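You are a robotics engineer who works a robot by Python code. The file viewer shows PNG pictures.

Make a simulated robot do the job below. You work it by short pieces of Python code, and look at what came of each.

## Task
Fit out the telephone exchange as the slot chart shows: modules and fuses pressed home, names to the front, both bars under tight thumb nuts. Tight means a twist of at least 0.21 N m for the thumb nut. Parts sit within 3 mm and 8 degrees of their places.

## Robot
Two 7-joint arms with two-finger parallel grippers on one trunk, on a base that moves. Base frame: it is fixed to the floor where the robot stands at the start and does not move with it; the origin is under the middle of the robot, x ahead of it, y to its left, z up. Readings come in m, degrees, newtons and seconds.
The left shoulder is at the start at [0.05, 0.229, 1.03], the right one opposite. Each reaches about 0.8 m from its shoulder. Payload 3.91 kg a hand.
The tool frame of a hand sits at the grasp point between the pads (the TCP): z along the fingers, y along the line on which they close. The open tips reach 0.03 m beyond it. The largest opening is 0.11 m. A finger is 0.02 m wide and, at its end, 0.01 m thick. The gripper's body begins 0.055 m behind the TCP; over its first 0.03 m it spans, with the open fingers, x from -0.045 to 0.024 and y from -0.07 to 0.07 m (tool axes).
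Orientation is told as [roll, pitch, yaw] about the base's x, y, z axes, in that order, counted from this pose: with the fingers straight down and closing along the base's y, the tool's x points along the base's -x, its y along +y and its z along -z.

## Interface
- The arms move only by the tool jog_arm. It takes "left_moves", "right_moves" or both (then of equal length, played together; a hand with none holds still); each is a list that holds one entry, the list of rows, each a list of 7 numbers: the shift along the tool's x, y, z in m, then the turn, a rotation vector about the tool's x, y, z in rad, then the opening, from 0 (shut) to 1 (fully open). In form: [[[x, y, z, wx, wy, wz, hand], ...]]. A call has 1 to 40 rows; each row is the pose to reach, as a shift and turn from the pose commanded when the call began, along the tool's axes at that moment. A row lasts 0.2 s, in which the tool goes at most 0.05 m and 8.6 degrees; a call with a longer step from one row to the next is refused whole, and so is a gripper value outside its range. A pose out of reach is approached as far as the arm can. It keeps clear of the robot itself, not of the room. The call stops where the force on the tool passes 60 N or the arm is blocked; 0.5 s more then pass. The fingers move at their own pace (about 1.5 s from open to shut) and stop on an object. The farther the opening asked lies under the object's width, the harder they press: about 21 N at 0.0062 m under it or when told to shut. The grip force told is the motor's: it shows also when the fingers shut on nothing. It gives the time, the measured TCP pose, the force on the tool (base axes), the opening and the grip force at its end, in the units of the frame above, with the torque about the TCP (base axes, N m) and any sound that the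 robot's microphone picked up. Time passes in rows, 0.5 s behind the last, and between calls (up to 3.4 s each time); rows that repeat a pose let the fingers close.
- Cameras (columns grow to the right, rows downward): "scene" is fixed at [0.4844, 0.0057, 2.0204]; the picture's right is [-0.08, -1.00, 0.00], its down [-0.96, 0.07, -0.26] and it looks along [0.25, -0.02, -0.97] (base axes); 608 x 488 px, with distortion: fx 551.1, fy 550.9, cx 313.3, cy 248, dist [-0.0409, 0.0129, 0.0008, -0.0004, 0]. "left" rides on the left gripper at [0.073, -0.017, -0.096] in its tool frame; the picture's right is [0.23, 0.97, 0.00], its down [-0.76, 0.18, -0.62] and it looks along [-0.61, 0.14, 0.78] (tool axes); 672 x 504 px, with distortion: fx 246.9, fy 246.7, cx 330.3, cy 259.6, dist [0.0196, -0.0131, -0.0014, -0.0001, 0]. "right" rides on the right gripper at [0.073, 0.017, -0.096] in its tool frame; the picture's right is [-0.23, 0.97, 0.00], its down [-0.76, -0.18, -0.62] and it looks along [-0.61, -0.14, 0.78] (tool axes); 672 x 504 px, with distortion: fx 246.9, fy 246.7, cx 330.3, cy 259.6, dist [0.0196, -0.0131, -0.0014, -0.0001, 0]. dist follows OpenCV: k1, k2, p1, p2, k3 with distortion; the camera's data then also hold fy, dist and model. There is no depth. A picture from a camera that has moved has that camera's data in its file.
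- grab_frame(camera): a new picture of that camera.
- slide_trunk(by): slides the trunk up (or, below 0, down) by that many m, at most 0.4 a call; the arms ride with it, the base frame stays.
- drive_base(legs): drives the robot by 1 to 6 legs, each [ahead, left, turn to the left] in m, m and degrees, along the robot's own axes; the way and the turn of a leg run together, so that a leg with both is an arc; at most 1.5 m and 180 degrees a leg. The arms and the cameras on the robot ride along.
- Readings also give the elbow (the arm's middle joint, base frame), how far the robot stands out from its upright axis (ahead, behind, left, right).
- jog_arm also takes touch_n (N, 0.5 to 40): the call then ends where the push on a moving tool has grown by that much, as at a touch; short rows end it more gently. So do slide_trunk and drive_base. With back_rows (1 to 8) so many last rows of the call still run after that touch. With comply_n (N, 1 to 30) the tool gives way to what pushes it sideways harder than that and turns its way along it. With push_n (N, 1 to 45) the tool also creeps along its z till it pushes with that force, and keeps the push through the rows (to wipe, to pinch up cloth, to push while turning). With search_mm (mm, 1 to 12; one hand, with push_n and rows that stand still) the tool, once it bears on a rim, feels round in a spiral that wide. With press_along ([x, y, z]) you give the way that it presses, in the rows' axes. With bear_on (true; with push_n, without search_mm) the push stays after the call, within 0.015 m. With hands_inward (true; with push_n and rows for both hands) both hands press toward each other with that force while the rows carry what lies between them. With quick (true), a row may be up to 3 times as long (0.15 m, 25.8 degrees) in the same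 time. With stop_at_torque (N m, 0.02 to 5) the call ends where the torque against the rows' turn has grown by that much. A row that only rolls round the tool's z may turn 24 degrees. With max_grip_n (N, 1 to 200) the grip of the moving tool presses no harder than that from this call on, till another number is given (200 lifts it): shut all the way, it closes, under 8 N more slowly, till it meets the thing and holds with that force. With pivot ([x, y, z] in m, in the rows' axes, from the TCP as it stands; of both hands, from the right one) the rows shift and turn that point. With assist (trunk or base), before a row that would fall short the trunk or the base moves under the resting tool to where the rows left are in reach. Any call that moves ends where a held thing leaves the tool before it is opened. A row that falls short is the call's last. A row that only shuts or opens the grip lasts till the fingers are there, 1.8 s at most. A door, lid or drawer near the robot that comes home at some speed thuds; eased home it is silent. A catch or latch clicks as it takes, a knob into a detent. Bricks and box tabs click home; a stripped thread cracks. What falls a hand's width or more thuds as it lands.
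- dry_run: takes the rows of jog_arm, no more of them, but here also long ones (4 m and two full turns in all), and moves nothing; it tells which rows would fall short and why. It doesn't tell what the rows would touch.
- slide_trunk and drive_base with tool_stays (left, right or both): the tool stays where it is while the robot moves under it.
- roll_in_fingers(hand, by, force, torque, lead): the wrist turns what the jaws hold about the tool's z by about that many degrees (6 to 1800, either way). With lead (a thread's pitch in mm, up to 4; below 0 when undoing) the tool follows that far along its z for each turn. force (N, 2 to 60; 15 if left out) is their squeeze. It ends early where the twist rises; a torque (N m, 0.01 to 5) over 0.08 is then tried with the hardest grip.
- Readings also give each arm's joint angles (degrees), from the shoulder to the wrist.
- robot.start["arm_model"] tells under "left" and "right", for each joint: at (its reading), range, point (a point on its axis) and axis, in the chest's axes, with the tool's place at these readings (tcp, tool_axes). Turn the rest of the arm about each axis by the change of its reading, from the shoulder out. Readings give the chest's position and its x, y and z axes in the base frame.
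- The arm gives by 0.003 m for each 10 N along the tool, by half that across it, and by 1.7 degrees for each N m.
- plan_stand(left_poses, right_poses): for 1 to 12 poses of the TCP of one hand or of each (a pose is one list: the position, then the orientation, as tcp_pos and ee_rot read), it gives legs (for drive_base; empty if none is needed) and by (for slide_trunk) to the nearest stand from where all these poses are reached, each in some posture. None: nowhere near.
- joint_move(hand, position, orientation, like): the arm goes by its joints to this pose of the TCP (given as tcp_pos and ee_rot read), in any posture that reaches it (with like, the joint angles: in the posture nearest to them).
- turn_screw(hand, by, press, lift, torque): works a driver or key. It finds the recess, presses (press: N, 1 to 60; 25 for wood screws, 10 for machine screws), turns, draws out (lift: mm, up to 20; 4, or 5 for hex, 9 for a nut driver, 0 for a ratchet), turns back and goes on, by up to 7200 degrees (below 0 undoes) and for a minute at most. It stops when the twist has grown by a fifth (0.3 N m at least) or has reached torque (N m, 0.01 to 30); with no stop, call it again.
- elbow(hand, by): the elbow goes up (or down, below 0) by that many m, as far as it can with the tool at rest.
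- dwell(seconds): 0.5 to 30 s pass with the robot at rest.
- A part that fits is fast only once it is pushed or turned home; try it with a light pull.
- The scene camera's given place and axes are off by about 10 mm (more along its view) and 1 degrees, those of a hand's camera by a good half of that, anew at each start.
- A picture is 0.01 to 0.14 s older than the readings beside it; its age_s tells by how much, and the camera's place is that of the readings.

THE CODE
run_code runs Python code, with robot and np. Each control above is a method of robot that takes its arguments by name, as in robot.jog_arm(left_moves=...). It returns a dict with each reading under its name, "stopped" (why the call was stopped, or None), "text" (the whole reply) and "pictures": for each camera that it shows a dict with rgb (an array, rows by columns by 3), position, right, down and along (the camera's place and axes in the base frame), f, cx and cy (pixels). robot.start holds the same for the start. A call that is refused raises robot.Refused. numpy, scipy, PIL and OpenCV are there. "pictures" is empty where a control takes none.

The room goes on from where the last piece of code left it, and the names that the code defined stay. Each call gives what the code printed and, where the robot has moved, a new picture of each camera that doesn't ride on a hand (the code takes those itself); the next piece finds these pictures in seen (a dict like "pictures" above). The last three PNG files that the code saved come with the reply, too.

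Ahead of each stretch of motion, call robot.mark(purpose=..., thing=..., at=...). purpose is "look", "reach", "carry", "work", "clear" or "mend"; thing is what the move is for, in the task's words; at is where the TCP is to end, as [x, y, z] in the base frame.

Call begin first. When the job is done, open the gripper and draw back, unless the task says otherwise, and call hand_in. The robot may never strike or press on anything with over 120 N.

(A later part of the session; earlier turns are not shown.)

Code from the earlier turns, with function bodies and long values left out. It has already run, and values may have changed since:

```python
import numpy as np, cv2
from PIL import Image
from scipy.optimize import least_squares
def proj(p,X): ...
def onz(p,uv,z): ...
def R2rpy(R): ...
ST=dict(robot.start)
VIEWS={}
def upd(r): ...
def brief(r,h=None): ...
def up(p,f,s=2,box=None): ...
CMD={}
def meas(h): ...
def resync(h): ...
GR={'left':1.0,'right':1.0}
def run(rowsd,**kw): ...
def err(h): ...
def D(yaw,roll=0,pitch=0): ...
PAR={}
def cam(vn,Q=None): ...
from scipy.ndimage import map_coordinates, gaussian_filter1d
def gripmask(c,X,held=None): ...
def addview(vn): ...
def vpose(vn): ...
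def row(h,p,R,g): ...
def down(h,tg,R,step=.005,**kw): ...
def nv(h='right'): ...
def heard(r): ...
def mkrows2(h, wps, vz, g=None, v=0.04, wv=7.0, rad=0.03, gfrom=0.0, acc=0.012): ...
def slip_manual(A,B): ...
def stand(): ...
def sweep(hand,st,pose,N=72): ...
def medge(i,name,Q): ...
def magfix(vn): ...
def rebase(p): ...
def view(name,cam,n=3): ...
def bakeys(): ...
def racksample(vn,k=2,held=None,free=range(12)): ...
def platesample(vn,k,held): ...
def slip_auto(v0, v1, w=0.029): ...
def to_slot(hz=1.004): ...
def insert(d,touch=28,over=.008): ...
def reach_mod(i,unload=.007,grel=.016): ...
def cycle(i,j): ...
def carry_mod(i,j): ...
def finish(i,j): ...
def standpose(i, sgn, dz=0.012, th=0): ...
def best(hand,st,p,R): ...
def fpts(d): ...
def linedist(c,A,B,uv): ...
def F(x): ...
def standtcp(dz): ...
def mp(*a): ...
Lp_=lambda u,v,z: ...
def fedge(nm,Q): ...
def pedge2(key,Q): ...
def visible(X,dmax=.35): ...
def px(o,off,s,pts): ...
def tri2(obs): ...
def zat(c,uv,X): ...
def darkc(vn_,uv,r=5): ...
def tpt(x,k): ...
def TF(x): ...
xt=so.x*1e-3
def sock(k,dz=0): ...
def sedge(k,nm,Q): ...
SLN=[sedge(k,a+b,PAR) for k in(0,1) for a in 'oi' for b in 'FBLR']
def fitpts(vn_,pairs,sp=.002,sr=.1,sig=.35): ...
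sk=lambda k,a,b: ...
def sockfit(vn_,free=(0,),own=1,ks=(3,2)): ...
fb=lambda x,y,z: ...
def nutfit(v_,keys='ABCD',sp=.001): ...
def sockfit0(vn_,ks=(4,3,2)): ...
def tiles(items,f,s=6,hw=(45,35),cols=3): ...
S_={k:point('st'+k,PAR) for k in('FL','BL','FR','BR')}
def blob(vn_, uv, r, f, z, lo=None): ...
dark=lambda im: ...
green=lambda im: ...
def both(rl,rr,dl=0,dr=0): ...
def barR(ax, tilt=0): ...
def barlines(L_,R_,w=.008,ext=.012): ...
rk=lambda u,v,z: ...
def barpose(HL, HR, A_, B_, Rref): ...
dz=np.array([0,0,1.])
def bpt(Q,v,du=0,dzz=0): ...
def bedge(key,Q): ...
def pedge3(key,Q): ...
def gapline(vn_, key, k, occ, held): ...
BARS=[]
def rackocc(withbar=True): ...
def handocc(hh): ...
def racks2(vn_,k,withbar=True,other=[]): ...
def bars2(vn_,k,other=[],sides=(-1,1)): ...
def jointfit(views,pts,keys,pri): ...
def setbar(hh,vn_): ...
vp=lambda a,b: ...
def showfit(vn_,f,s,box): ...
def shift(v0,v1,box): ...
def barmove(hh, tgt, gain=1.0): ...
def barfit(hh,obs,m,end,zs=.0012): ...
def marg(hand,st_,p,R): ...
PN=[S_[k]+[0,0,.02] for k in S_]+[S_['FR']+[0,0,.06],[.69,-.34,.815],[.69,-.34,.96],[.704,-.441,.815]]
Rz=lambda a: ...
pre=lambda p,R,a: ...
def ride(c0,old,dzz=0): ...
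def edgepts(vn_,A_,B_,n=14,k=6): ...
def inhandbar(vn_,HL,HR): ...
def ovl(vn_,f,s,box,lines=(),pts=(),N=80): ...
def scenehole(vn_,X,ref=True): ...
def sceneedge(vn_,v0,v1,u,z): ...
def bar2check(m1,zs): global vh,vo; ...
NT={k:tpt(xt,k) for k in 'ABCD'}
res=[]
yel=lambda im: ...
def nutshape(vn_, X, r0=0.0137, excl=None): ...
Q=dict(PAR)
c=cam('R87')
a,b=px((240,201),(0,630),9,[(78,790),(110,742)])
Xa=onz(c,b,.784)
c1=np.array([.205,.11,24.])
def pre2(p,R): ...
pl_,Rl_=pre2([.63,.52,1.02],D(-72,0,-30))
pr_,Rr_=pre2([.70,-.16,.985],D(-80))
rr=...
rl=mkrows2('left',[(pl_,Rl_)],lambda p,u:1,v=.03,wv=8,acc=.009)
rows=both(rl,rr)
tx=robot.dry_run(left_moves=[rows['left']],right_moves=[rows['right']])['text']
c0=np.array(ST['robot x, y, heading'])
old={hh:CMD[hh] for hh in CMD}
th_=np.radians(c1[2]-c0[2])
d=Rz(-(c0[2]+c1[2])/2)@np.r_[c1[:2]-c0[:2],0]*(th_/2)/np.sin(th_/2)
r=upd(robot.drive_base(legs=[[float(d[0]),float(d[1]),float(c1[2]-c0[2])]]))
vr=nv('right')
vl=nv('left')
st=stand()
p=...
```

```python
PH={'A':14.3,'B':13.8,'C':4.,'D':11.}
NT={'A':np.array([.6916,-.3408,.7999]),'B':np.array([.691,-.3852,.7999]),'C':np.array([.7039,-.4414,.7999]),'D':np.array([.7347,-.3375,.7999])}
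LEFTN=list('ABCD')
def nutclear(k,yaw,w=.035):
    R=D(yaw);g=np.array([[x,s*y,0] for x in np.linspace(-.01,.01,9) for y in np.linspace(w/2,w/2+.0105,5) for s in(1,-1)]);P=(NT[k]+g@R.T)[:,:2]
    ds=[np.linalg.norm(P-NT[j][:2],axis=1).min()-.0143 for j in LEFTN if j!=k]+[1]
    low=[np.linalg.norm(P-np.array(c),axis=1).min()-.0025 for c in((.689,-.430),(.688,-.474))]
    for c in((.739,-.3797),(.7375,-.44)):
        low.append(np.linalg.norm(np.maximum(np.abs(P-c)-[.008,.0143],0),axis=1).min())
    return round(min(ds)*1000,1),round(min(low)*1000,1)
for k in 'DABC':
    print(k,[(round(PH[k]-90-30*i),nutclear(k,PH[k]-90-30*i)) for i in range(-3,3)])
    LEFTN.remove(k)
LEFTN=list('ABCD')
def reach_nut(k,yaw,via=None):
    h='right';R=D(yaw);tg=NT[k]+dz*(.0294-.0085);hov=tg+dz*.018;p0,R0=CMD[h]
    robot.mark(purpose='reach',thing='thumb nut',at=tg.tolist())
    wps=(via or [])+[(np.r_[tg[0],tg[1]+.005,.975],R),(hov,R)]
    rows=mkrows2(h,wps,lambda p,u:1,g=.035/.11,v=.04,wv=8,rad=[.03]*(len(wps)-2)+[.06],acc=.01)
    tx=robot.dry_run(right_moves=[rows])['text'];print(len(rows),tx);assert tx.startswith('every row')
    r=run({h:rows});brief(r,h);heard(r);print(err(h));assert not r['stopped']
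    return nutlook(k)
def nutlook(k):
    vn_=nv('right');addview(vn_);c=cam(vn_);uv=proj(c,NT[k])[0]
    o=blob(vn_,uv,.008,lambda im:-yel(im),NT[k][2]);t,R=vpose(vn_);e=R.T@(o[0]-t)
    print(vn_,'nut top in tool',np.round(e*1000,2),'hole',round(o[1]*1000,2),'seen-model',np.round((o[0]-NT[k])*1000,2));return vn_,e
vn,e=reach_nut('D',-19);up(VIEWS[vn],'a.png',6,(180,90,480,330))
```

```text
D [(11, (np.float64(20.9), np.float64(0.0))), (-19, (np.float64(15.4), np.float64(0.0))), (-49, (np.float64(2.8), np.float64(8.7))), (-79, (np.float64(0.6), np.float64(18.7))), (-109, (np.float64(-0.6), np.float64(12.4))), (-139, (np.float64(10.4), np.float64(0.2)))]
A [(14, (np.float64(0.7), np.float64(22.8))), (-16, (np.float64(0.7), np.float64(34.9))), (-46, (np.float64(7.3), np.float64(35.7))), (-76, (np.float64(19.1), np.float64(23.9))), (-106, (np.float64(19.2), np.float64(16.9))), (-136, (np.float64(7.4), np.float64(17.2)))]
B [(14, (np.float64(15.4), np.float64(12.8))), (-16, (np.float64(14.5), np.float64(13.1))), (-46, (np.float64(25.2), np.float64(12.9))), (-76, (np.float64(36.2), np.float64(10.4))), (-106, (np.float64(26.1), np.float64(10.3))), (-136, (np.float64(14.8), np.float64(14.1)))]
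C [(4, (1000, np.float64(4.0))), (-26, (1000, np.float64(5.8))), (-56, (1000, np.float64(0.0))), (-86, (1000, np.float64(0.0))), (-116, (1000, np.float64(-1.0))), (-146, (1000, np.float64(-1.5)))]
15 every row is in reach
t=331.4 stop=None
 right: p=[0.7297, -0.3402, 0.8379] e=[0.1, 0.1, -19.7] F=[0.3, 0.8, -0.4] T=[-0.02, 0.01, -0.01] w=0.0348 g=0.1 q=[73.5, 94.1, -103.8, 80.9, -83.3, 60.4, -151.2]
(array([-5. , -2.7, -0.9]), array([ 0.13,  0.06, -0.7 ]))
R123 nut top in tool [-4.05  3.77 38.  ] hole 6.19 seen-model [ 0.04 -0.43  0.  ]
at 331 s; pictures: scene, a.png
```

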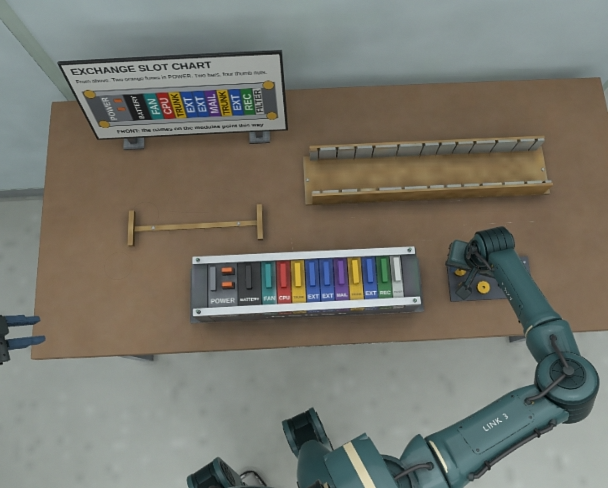

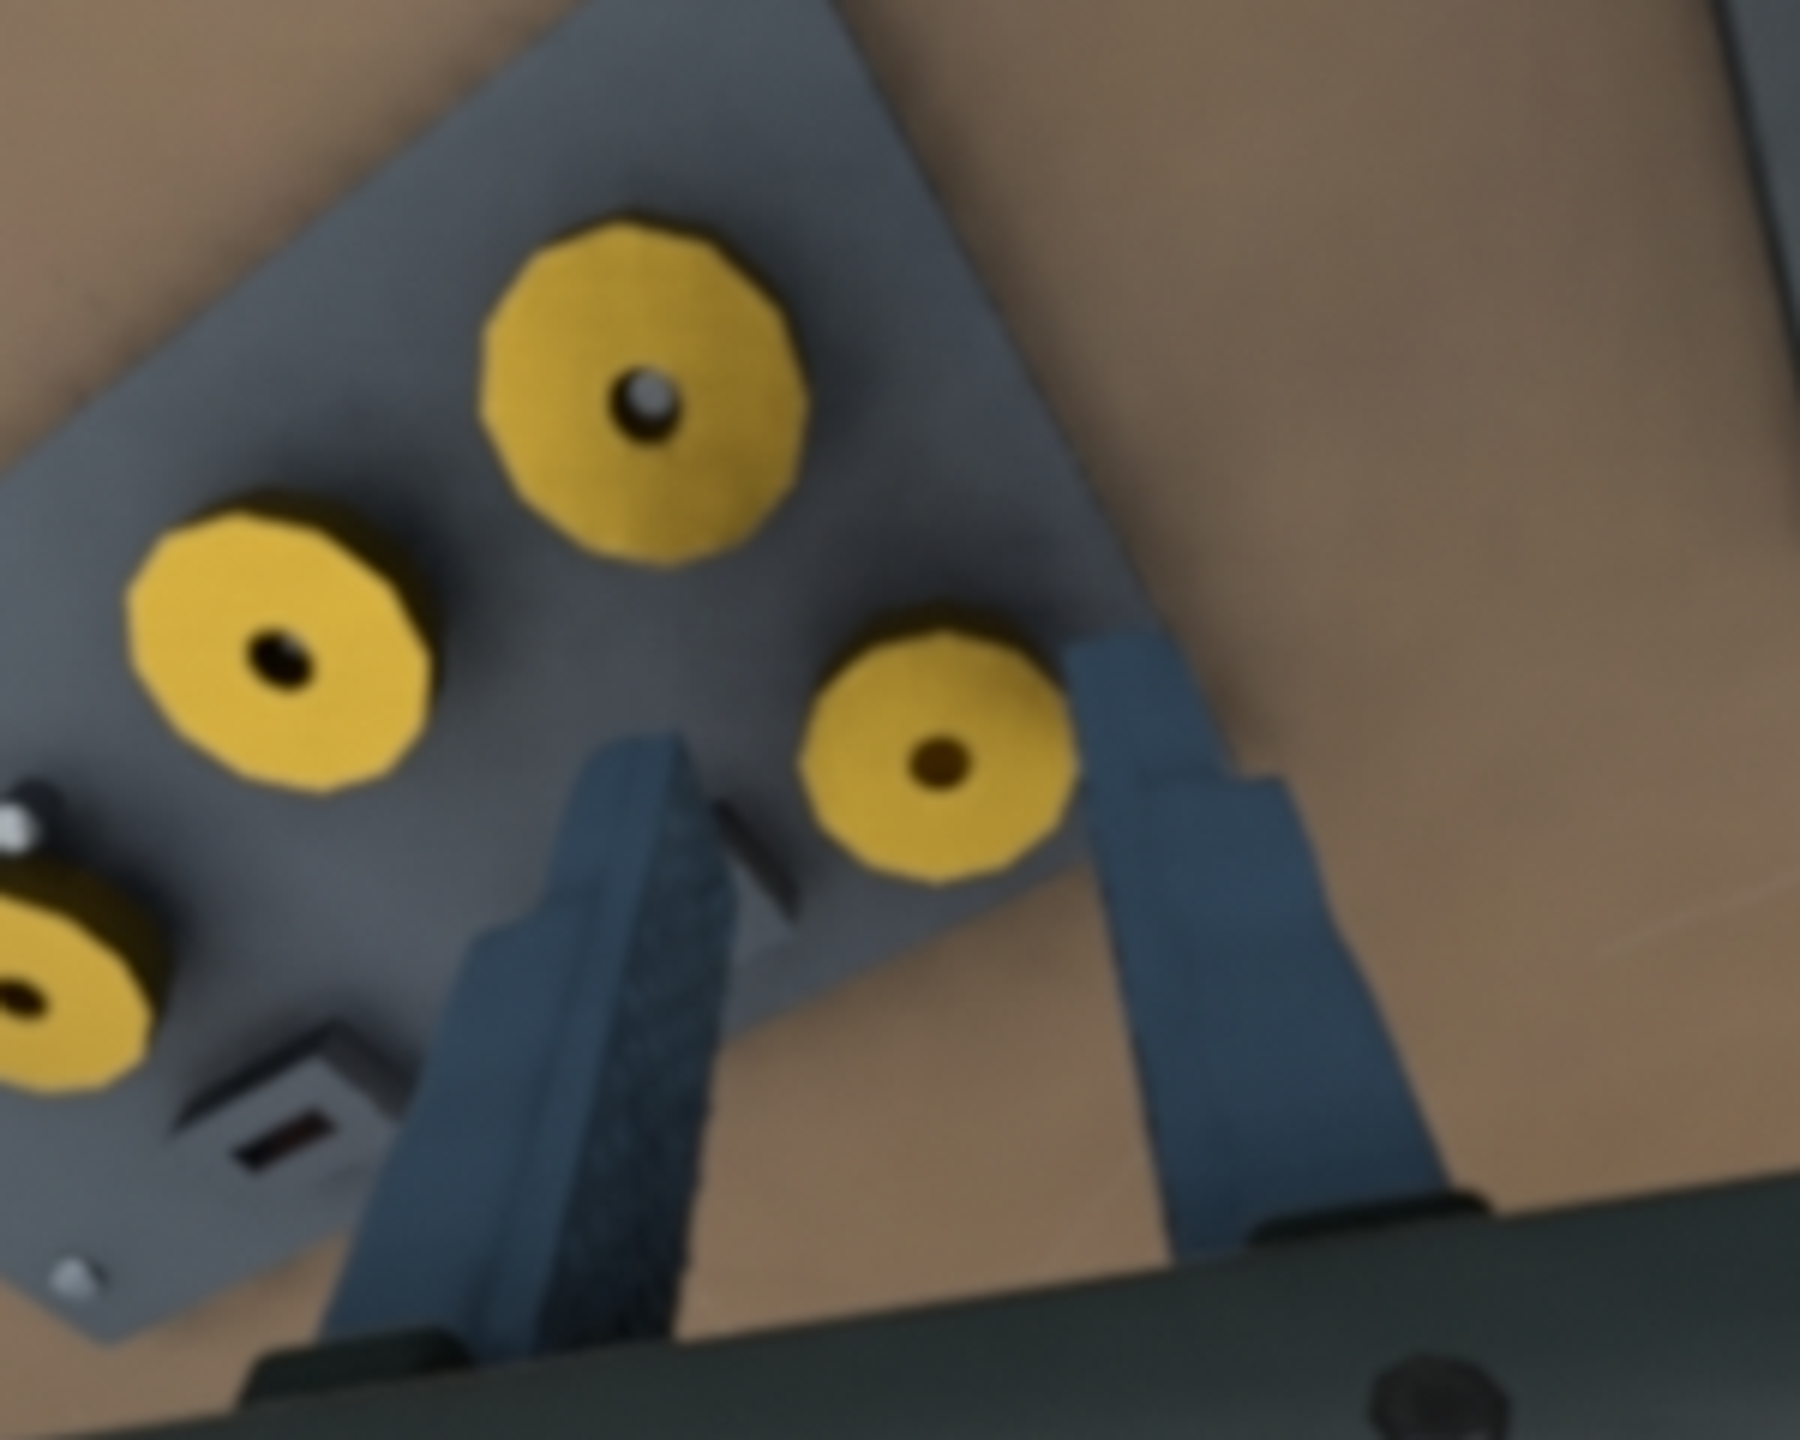

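```python
resync('right');resync('left')
def down_nut(k,e,yaw,gain=.9):
    h='right';p,R=CMD[h];R1=D(yaw);d=R@(e-[0,-.0004,0]);d[2]=0
    q=p+gain*np.sign(d)*np.maximum(0,np.abs(d)-.0002);zt=NT[k][2]+.0294-.0085
    n=max(2,int(np.ceil((q[2]-.004-zt)/.005)))
    rows=[row(h,q-dz*.004,R1,GR[h])]+[row(h,np.r_[q[:2],z],R1,GR[h]) for z in np.linspace(q[2]-.004,zt,n+1)[1:]]
    r=run({h:rows},touch_n=4);brief(r,h);print(err(h));return nutlook(k)
vn,e=down_nut('D',e,-19);up(VIEWS[vn],'a.png',8,(220,130,440,310))
```

```text
t=332.9 stop=stopped in row 4 (right hand): the force on the tool changed by as much as was asked; the commanded pose now lies on the row's line, as far along as the tool got
 right: p=[0.7363, -0.3359, 0.8249] e=[-0.1, -0.1, -18.8] F=[0.0, 0.0, -0.2] T=[-0.01, -0.02, 0.0] w=0.0348 g=0.0 q=[72.2, 92.0, -104.6, 79.0, -82.4, 58.5, -152.0]
(array([0., 0., 0.]), array([0., 0., 0.]))
R124 nut top in tool [-0.07 -1.29 25.  ] hole 6.02 seen-model [1.28 0.3  0.  ]
at 333 s; pictures: scene, a.png
```

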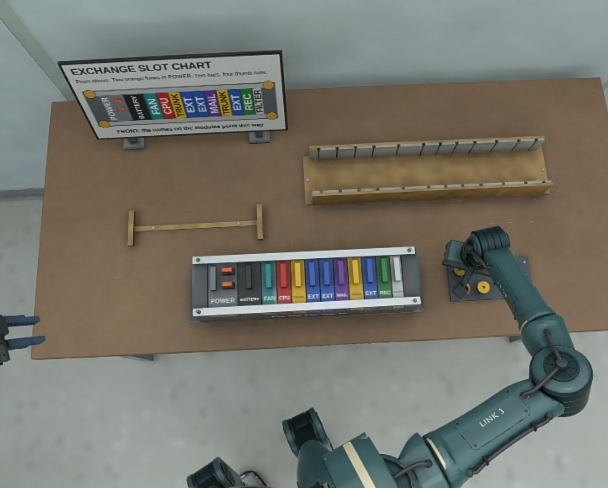

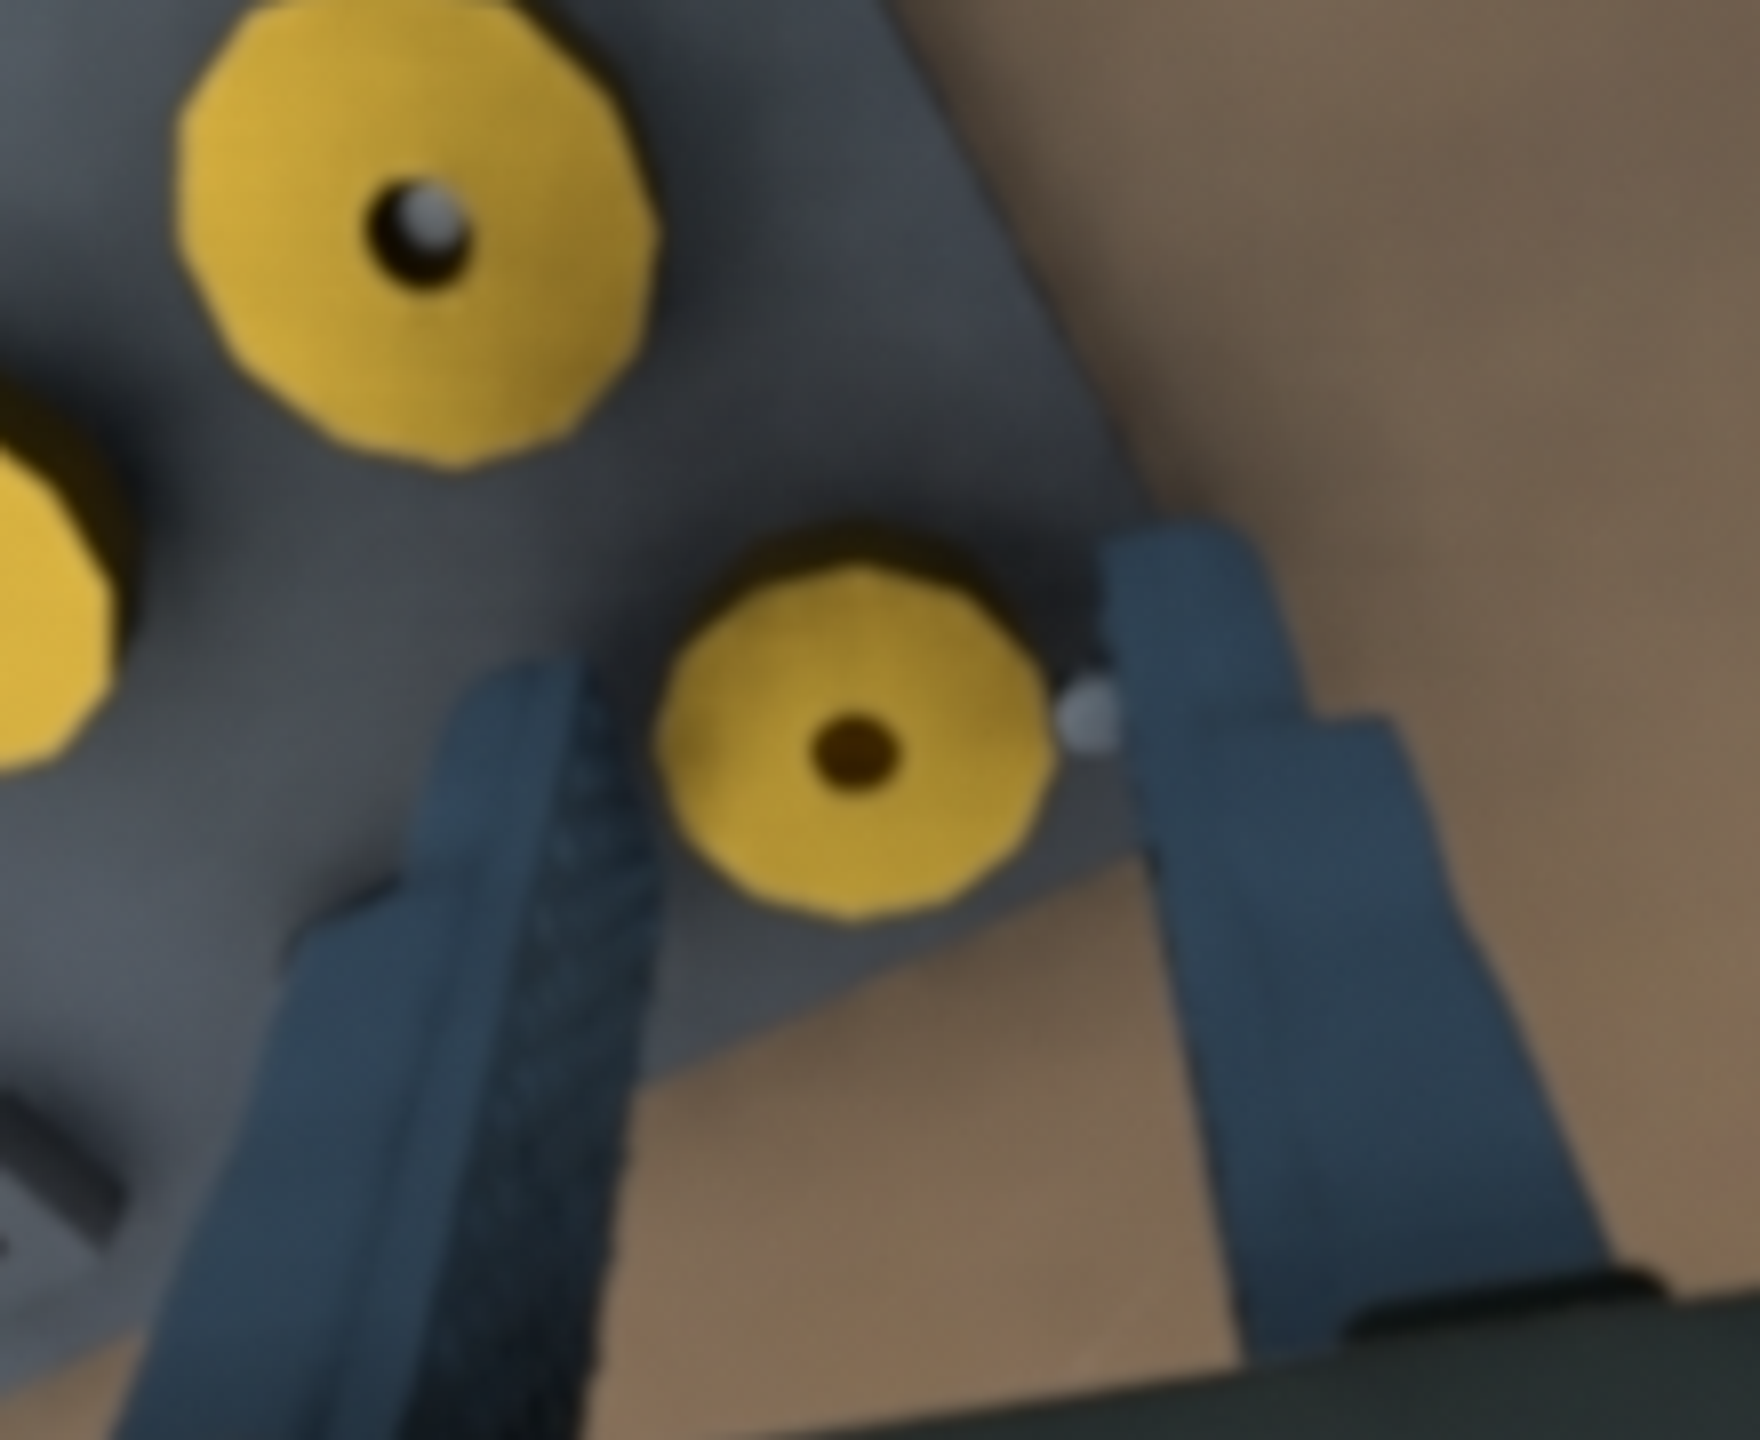

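```python
h='right';p,R=CMD[h];q=p+R@[0,-.0007,0]
robot.mark(purpose='mend',thing='first thumb nut',at=[float(q[0]),float(q[1]),.821])
rows=[row(h,q+dz*.001,D(-18.8-30*s),.033/.11) for s in(.25,.5,.75,1)]+[row(h,np.r_[q[:2],z],D(-48.8),.033/.11) for z in(.823,.8205)]
r=run({h:rows},touch_n=4);brief(r,h);print(err(h))
vn,e=nutlook('D');up(VIEWS[vn],'a.png',8,(220,130,440,310))
```

```text
t=334.6 stop=None
 right: p=[0.7347, -0.3363, 0.8217] e=[0.0, 0.1, -48.9] F=[0.3, 0.5, 0.6] T=[0.03, -0.02, -0.01] w=0.0328 g=0.1 q=[70.1, 91.6, -103.2, 78.7, -82.0, 57.8, -122.2]
(array([-1.37,  0.26,  1.2 ]), array([ 0.08,  0.07, -0.1 ]))
R125 nut top in tool [-0.69 -1.31 21.8 ] hole 6.15 seen-model [-0.56 -0.15  0.  ]
at 335 s; pictures: scene, a.png
```

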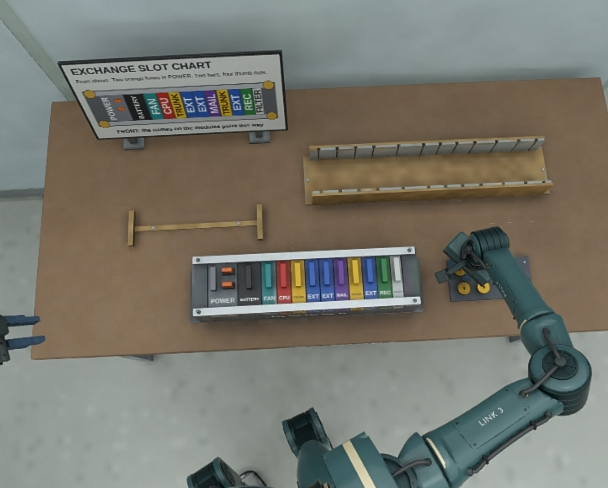

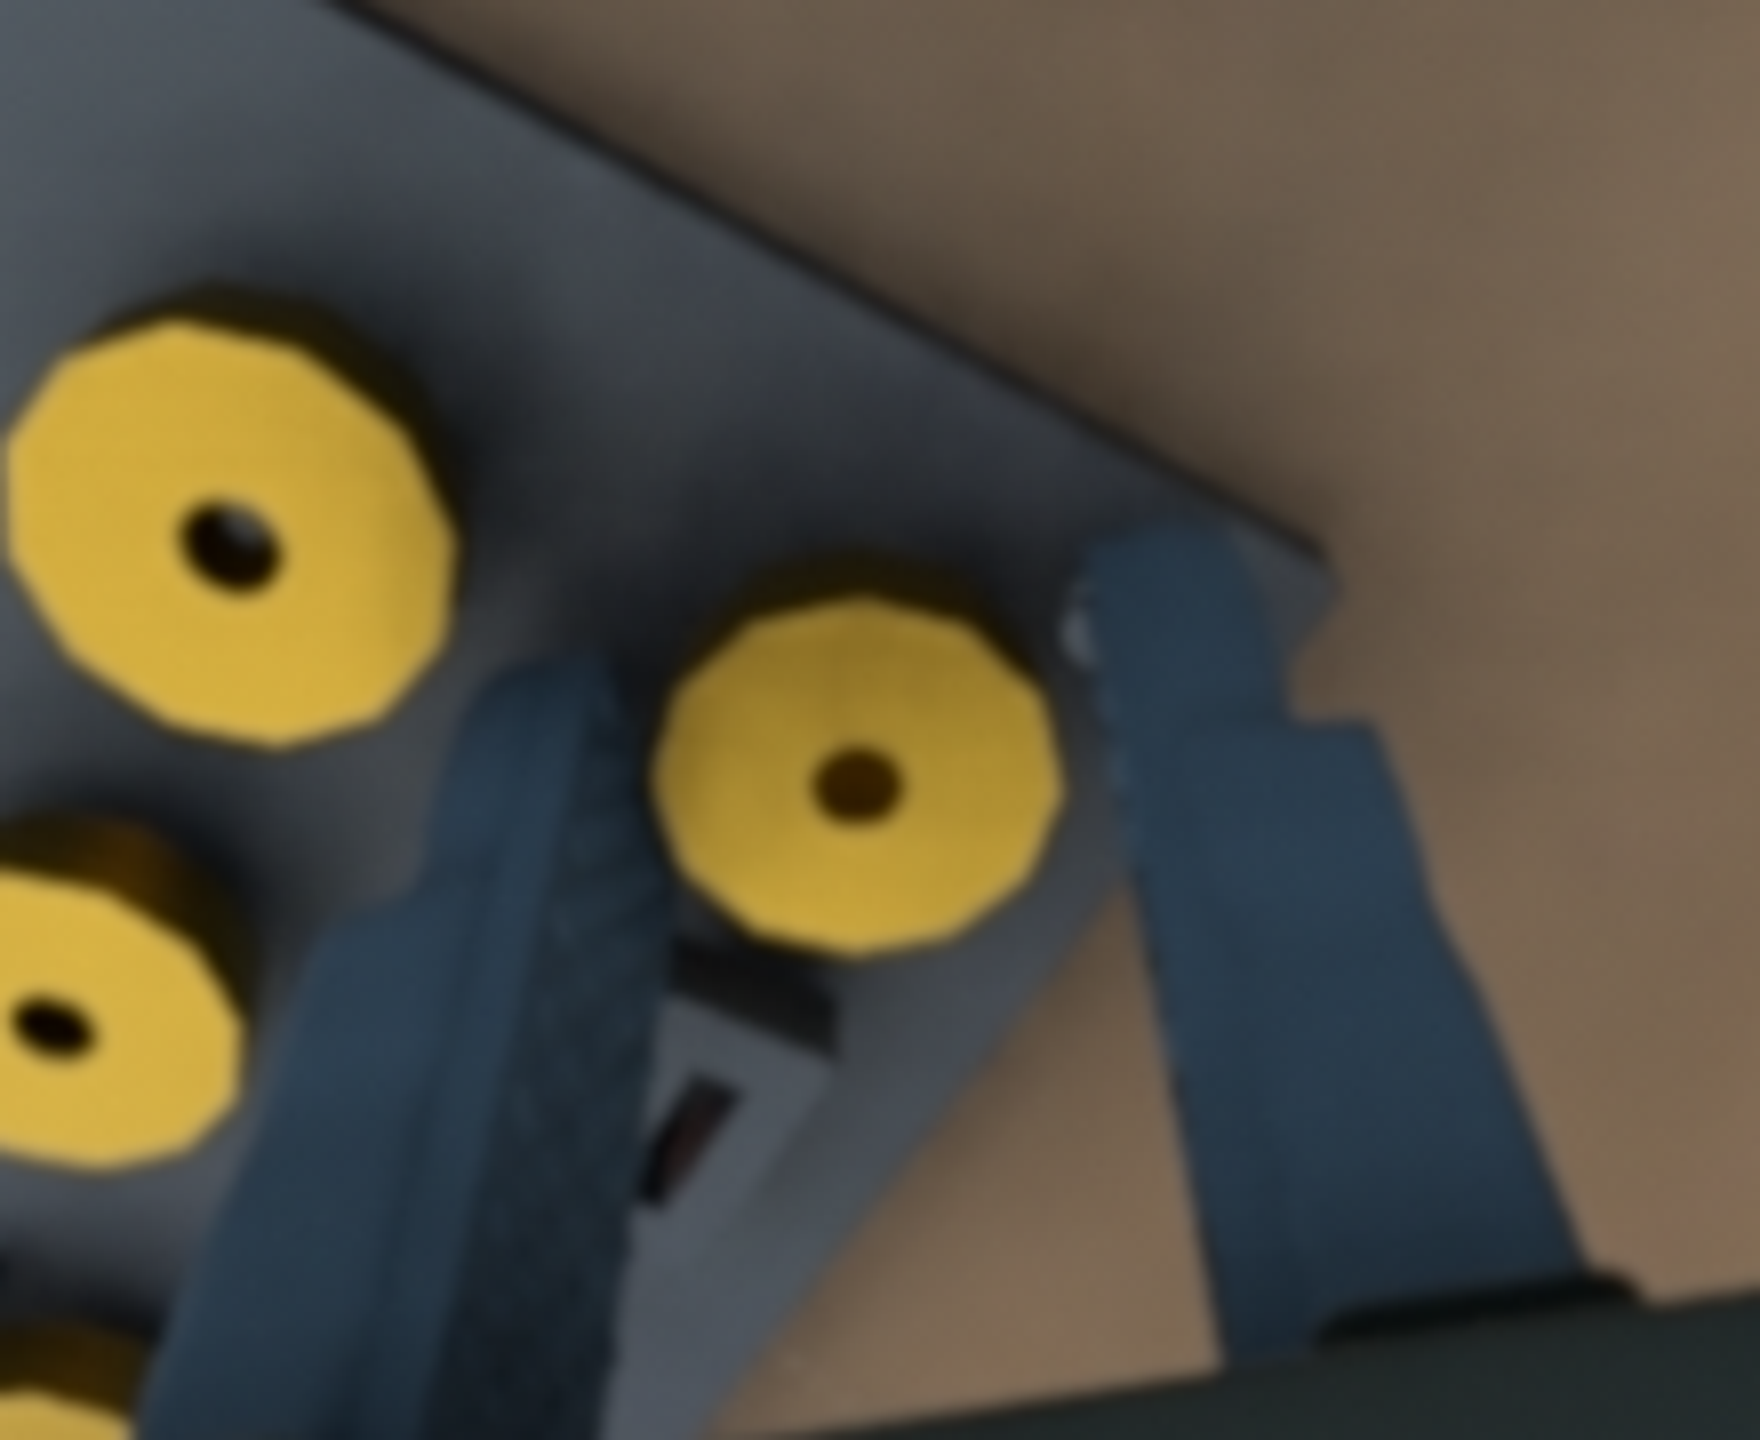

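```python
r=run({h:[[0,0,0,0,0,0,0.]]});brief(r,h)
vg,e=nutlook('D')
robot.mark(purpose='carry',thing='first thumb nut',at=(S_['BL']+dz*.028).tolist())
r=down(h,CMD[h][0]+dz*.018,CMD[h][1],step=.005,touch_n=12)
v1=nv('right');addview(v1)
def heldnut(vn_,z=.0215):
    t,R=vpose(vn_);c=cam(vn_);X=t+R@[0,0,z];o=blob(vn_,proj(c,X)[0],.008,lambda im:-yel(im),X[2]);e=R.T@(o[0]-t)
    yw=np.arctan2(R[1,0],R[0,0]);ex=lambda a:abs(np.sin(a-yw))>.62
    s=nutshape(vn_,o[0],excl=ex);print(vn_,'hole in tool',np.round(e*1000,2),'outline',np.round(R.T@(s[0]-t)*1000,2),s[1],'phase',round((s[2]-np.degrees(yw)+15)%30-15,1),s[3:]);return e
heldnut(vg);heldnut(v1)
Image.fromarray(np.hstack([VIEWS[v_]['rgb'][170:290,270:390] for v_ in(vg,v1)])).resize((1920,960),Image.BICUBIC).save('a.png')
```

```text
t=335.1 stop=None
 right: p=[0.7346, -0.3363, 0.8216] e=[0.0, 0.1, -48.9] F=[0.6, -0.3, 0.0] T=[-0.02, 0.02, 0.0] w=0.027 g=20.3 q=[70.1, 91.6, -103.2, 78.7, -82.0, 57.8, -122.2]
R126 nut top in tool [-0.77 -0.35 21.7 ] hole 6.13 seen-model [0.11 0.42 0.  ]
t=336.4 stop=None
 right: p=[0.7354, -0.3363, 0.8388] e=[0.0, 0.0, -48.9] F=[0.2, -0.1, -0.3] T=[-0.03, 0.0, 0.01] w=0.027 g=21.2 q=[71.1, 93.1, -101.2, 80.1, -83.2, 60.7, -121.8]
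 meas-cmd [-0.67  0.26  0.3 ] [ 0.  -0.  -0.1]
R126 hole in tool [-0.65 -0.33 21.5 ] outline [-0.64 -0.36 21.5 ] 27.81 phase -0.6 (np.float64(0.12), 52)
R127 hole in tool [-0.7  -0.32 21.5 ] outline [-0.53 -0.23 21.5 ] 27.84 phase -0.4 (np.float64(0.11), 52)
at 336 s; pictures: scene, a.png
```

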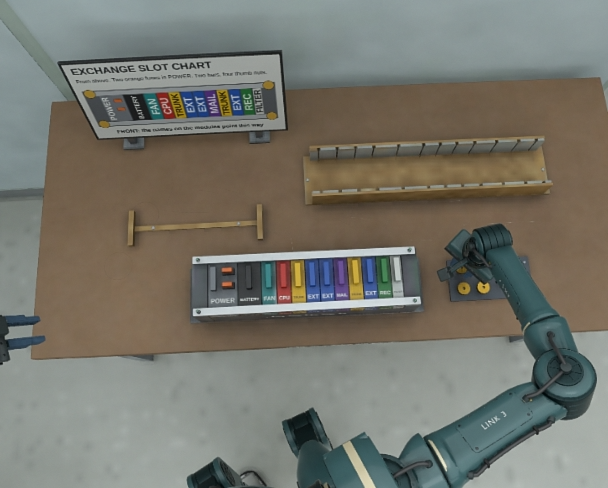

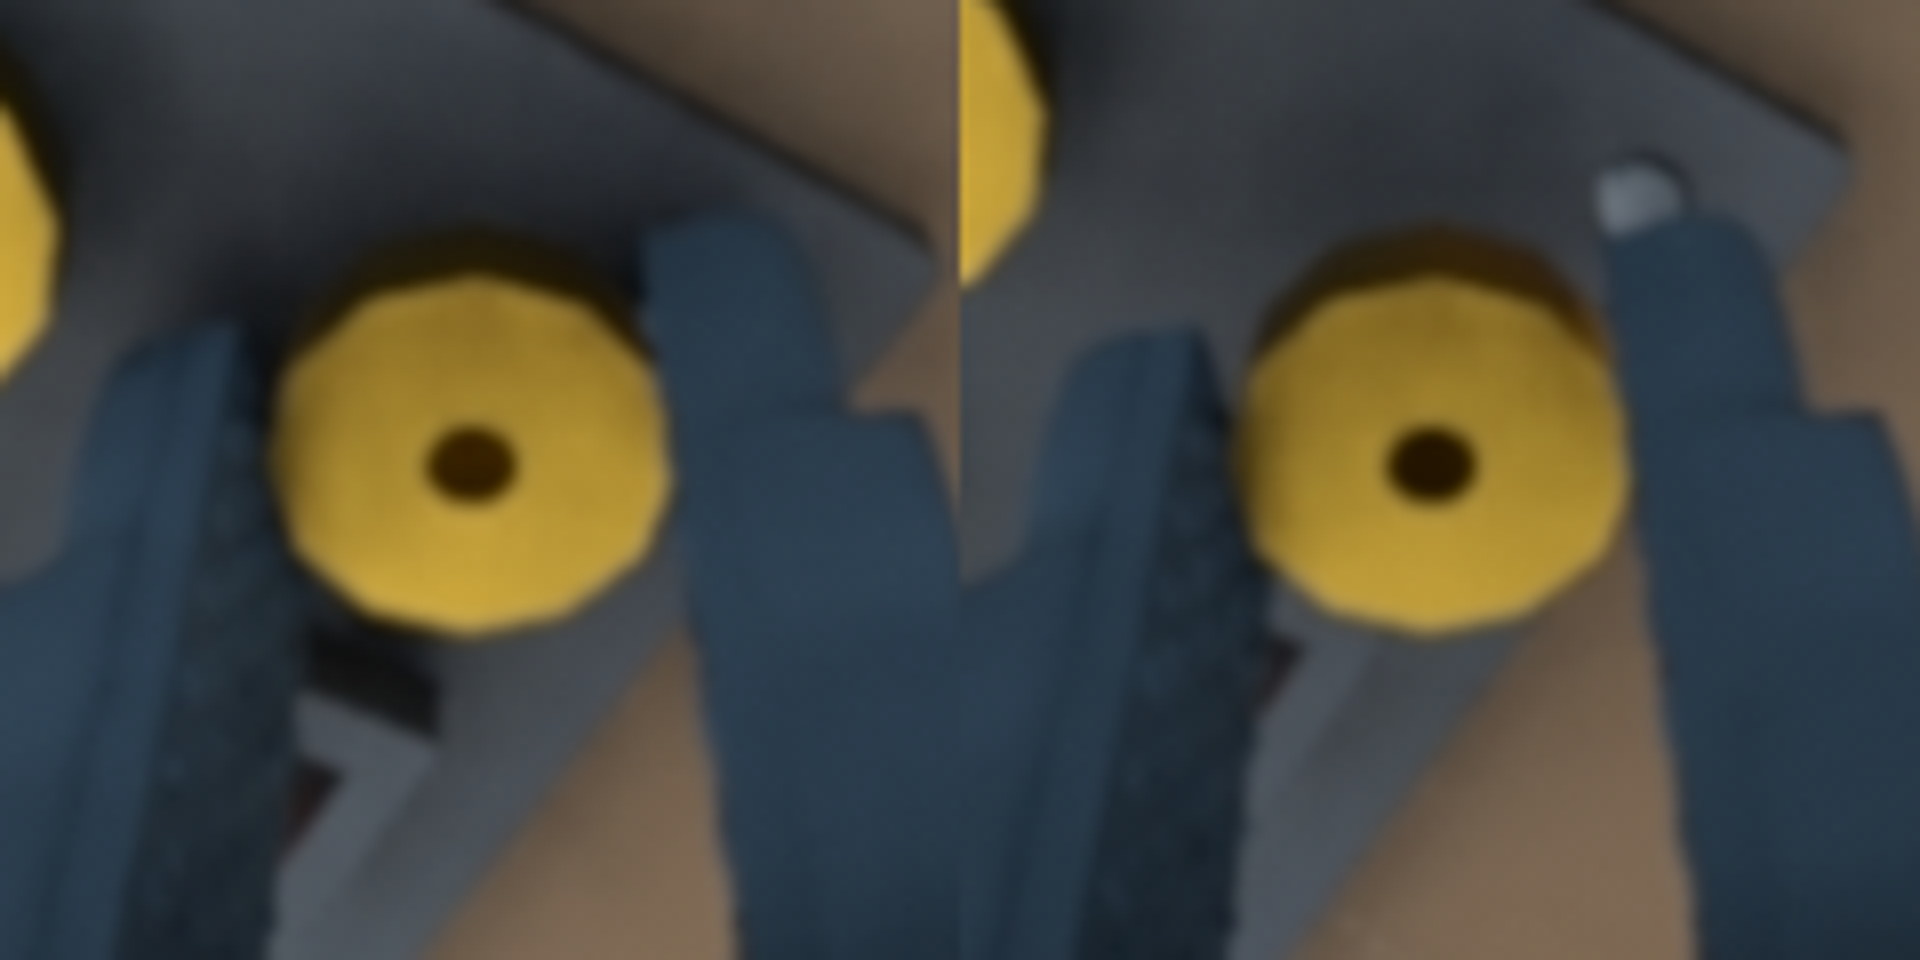

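```python
SP={'FL':rk(-.0537,.2217,.902),'BL':rk(.0544,.2217,.902),'FR':rk(-.054,-.2221,.902),'BR':rk(.0538,-.222,.902)}
NB=np.array([0,-.0003,.032])
def carry_nut(sk_,yaw,v=.026,gap=.008):
    h='right';R=D(yaw);hov=SP[sk_]+dz*gap-R@NB;p0,R0=CMD[h]
    robot.mark(purpose='carry',thing='thumb nut',at=(SP[sk_]-R@NB-dz*.003).tolist())
    y0=R2rpy(R0)[2];dy=(yaw-y0+180)%360-180
    wps=[(np.r_[p0[0],p0[1]+.01,.972],D(y0+dy*.1)),(np.r_[hov[:2],.972],R),(hov,R)]
    rows=mkrows2(h,wps,lambda p,u:1,v=v,rad=[.06,.026],acc=.005)
    tx=robot.dry_run(right_moves=[rows])['text'];print(len(rows),tx);assert tx.startswith('every row')
    r=run({h:rows});brief(r,h);heard(r);print(err(h));return r
r=carry_nut('BL',45)
vn=nv('right');addview(vn);heldnut(vn);vl=nv('left');print(vn,vl)
RL=[(rk(b[0]+s*.008,-.234,.891),rk(b[1]+s*.008,.234,.891)) for b in BARS for s in(1,-1)]+[(rk(b[0]-.008,v,.891),rk(b[0]+.008,v,.891)) for b in BARS for v in(.234,-.234)]+[(rk(-.046,v,.8805),rk(.046,v,.8805)) for v in(.2045,-.2045)]
ovl(vn,'a.png',4,(100,0,580,330),RL+SLN,list(SP.values()));tiles([(vl,SP['BL'])],'b.png',s=16,hw=(40,35),cols=1)
```

```text
33 every row is in reach
t=343.2 stop=None
 right: p=[0.7737, 0.2317, 0.9431] e=[0.0, -0.1, 44.9] F=[0.5, 0.4, -0.4] T=[0.0, 0.0, 0.01] w=0.027 g=21.6 q=[83.7, 21.3, -87.5, 66.9, -95.5, 87.8, -155.2]
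(array([-0.59, -1.27,  1.1 ]), array([ 0.07, -0.07, -0.1 ]))
R128 hole in tool [-0.72 -0.22 21.5 ] outline [-0.49 -0.05 21.5 ] 27.7 phase 0.9 (np.float64(0.15), 50)
R128 L129
L129 (286, 229, 366, 299)
at 343 s; pictures: scene, a.png, b.png
```

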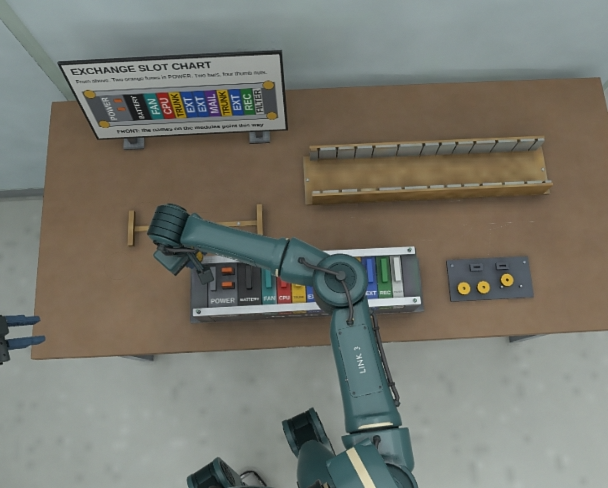

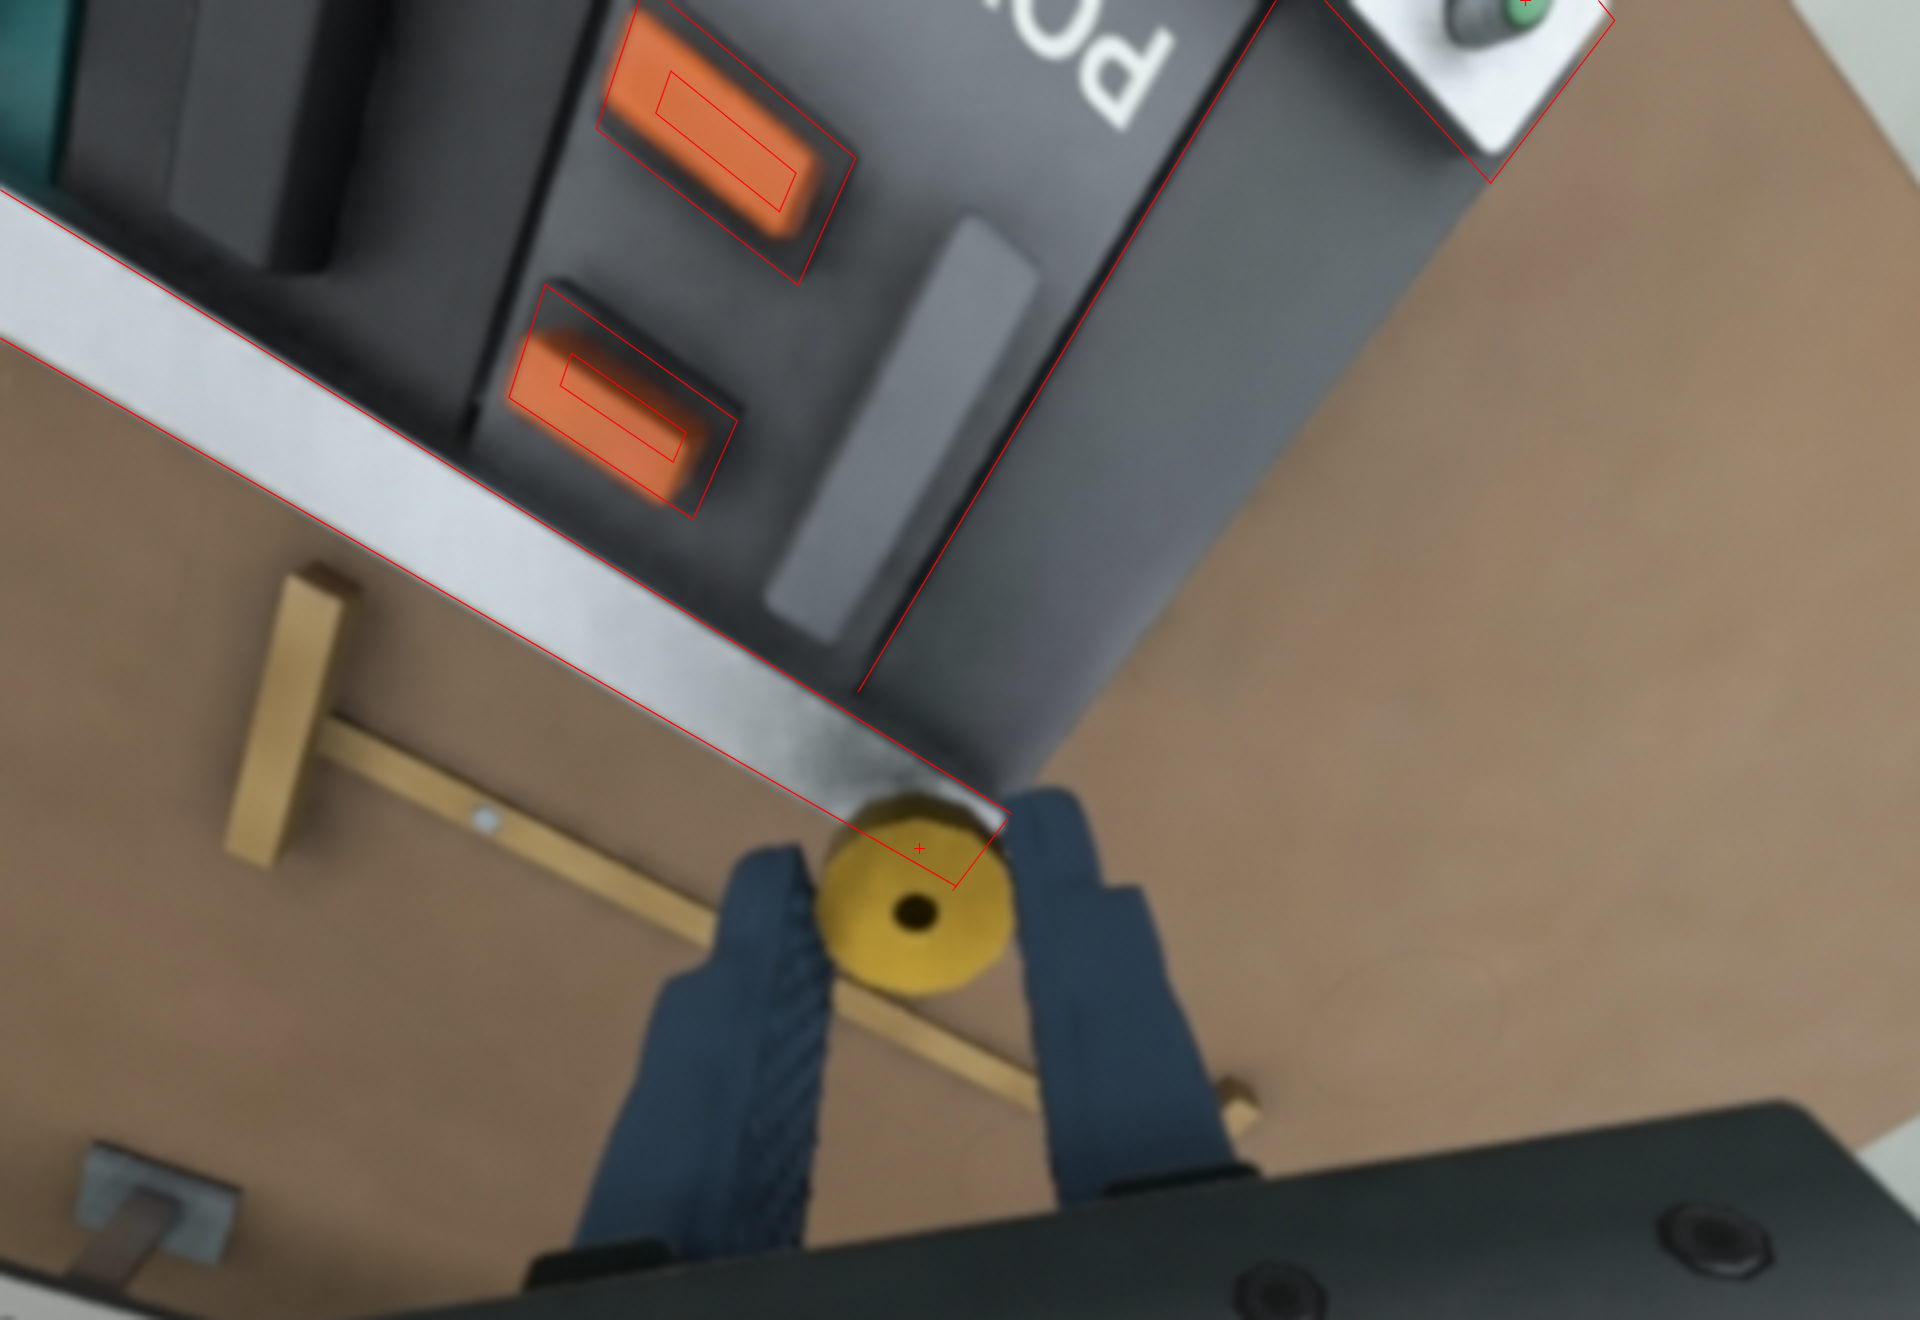

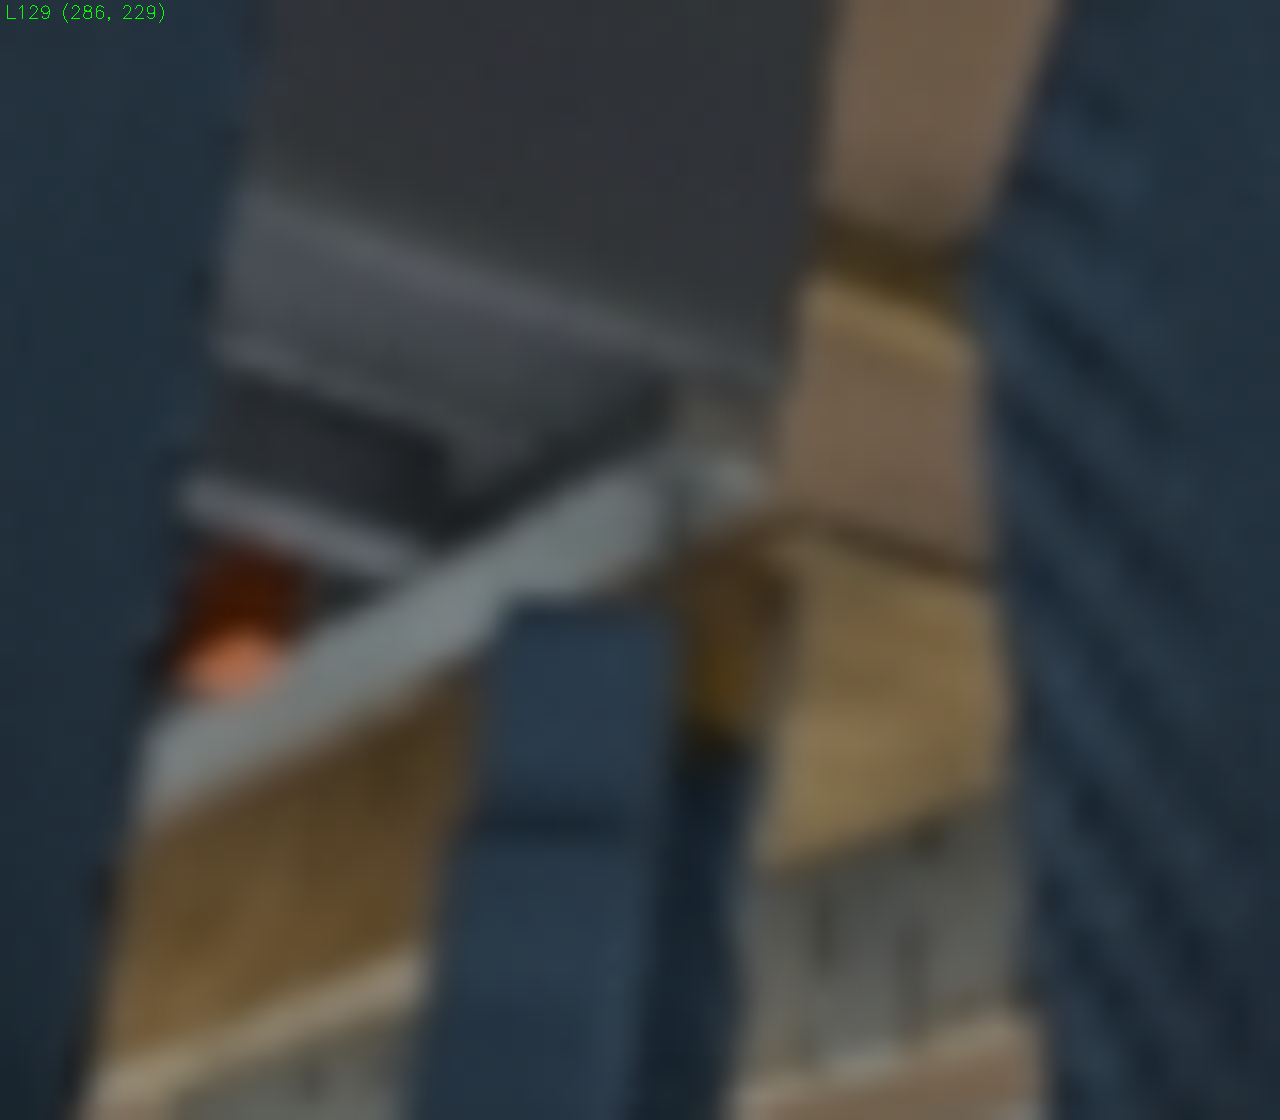

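```python
print(SP); print(CMD, GR); print(meas('right'))
print(ST.keys())
```

```text
{'FL': array([0.6664, 0.2347, 0.902 ]), 'BL': array([0.7745, 0.2328, 0.902 ]), 'FR': array([ 0.6582, -0.209 ,  0.902 ]), 'BR': array([ 0.766 , -0.2109,  0.902 ])}
{'left': (array([0.6307, 0.5241, 1.0223]), array([[-0.2719,  0.95  ,  0.1537],
       [ 0.8222,  0.3123, -0.4758],
       [-0.5   , -0.003 , -0.866 ]])), 'right': (array([0.7743, 0.233 , 0.942 ]), array([[-0.7071, -0.7071, -0.    ],
       [-0.7071,  0.7071,  0.    ],
       [-0.    , -0.    , -1.    ]]))} {'left': np.float64(0.2545454545454546), 'right': np.float64(0.0)}
(array([0.7737, 0.2317, 0.9431]), array([[-0.7083, -0.7059,  0.0012],
       [-0.7059,  0.7083,  0.0012],
       [-0.0017,  0.    , -1.    ]]))
dict_keys(['stopped', 'text', 't', 'left_tcp_pos', 'left_ee_rot', 'left_force', 'left_wrist_torque', 'left_width', 'left_grasp_force', 'left_joint angles', 'left_elbow', 'right_tcp_pos', 'right_ee_rot', 'right_force', 'right_wrist_torque', 'right_width', 'right_grasp_force', 'right_joint angles', 'right_elbow', 'trunk travel left (down, up)', 'robot x, y, heading', 'stands out', 'chest position', 'chest axes', 'pictures', 'arm_model', "left joints allow a turn about the tool's z of", "right joints allow a turn about the tool's z of", 'stopped in row 3 (right hand)', 'left_mean force', 'right_mean force', 'heard', 'stopped in row 8 (right hand)', 'stopped in row 9 (right hand)', 'stopped in row 7 (right hand)', 'the right tool went since the first touch', 'stopped in row 6 (left hand)', 'stopped in row 5 (left hand)', 'stopped in row 6 (right hand)', 'stopped in row 4 (right hand)'])
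at 343 s; pictures: none, as the robot has not moved
```

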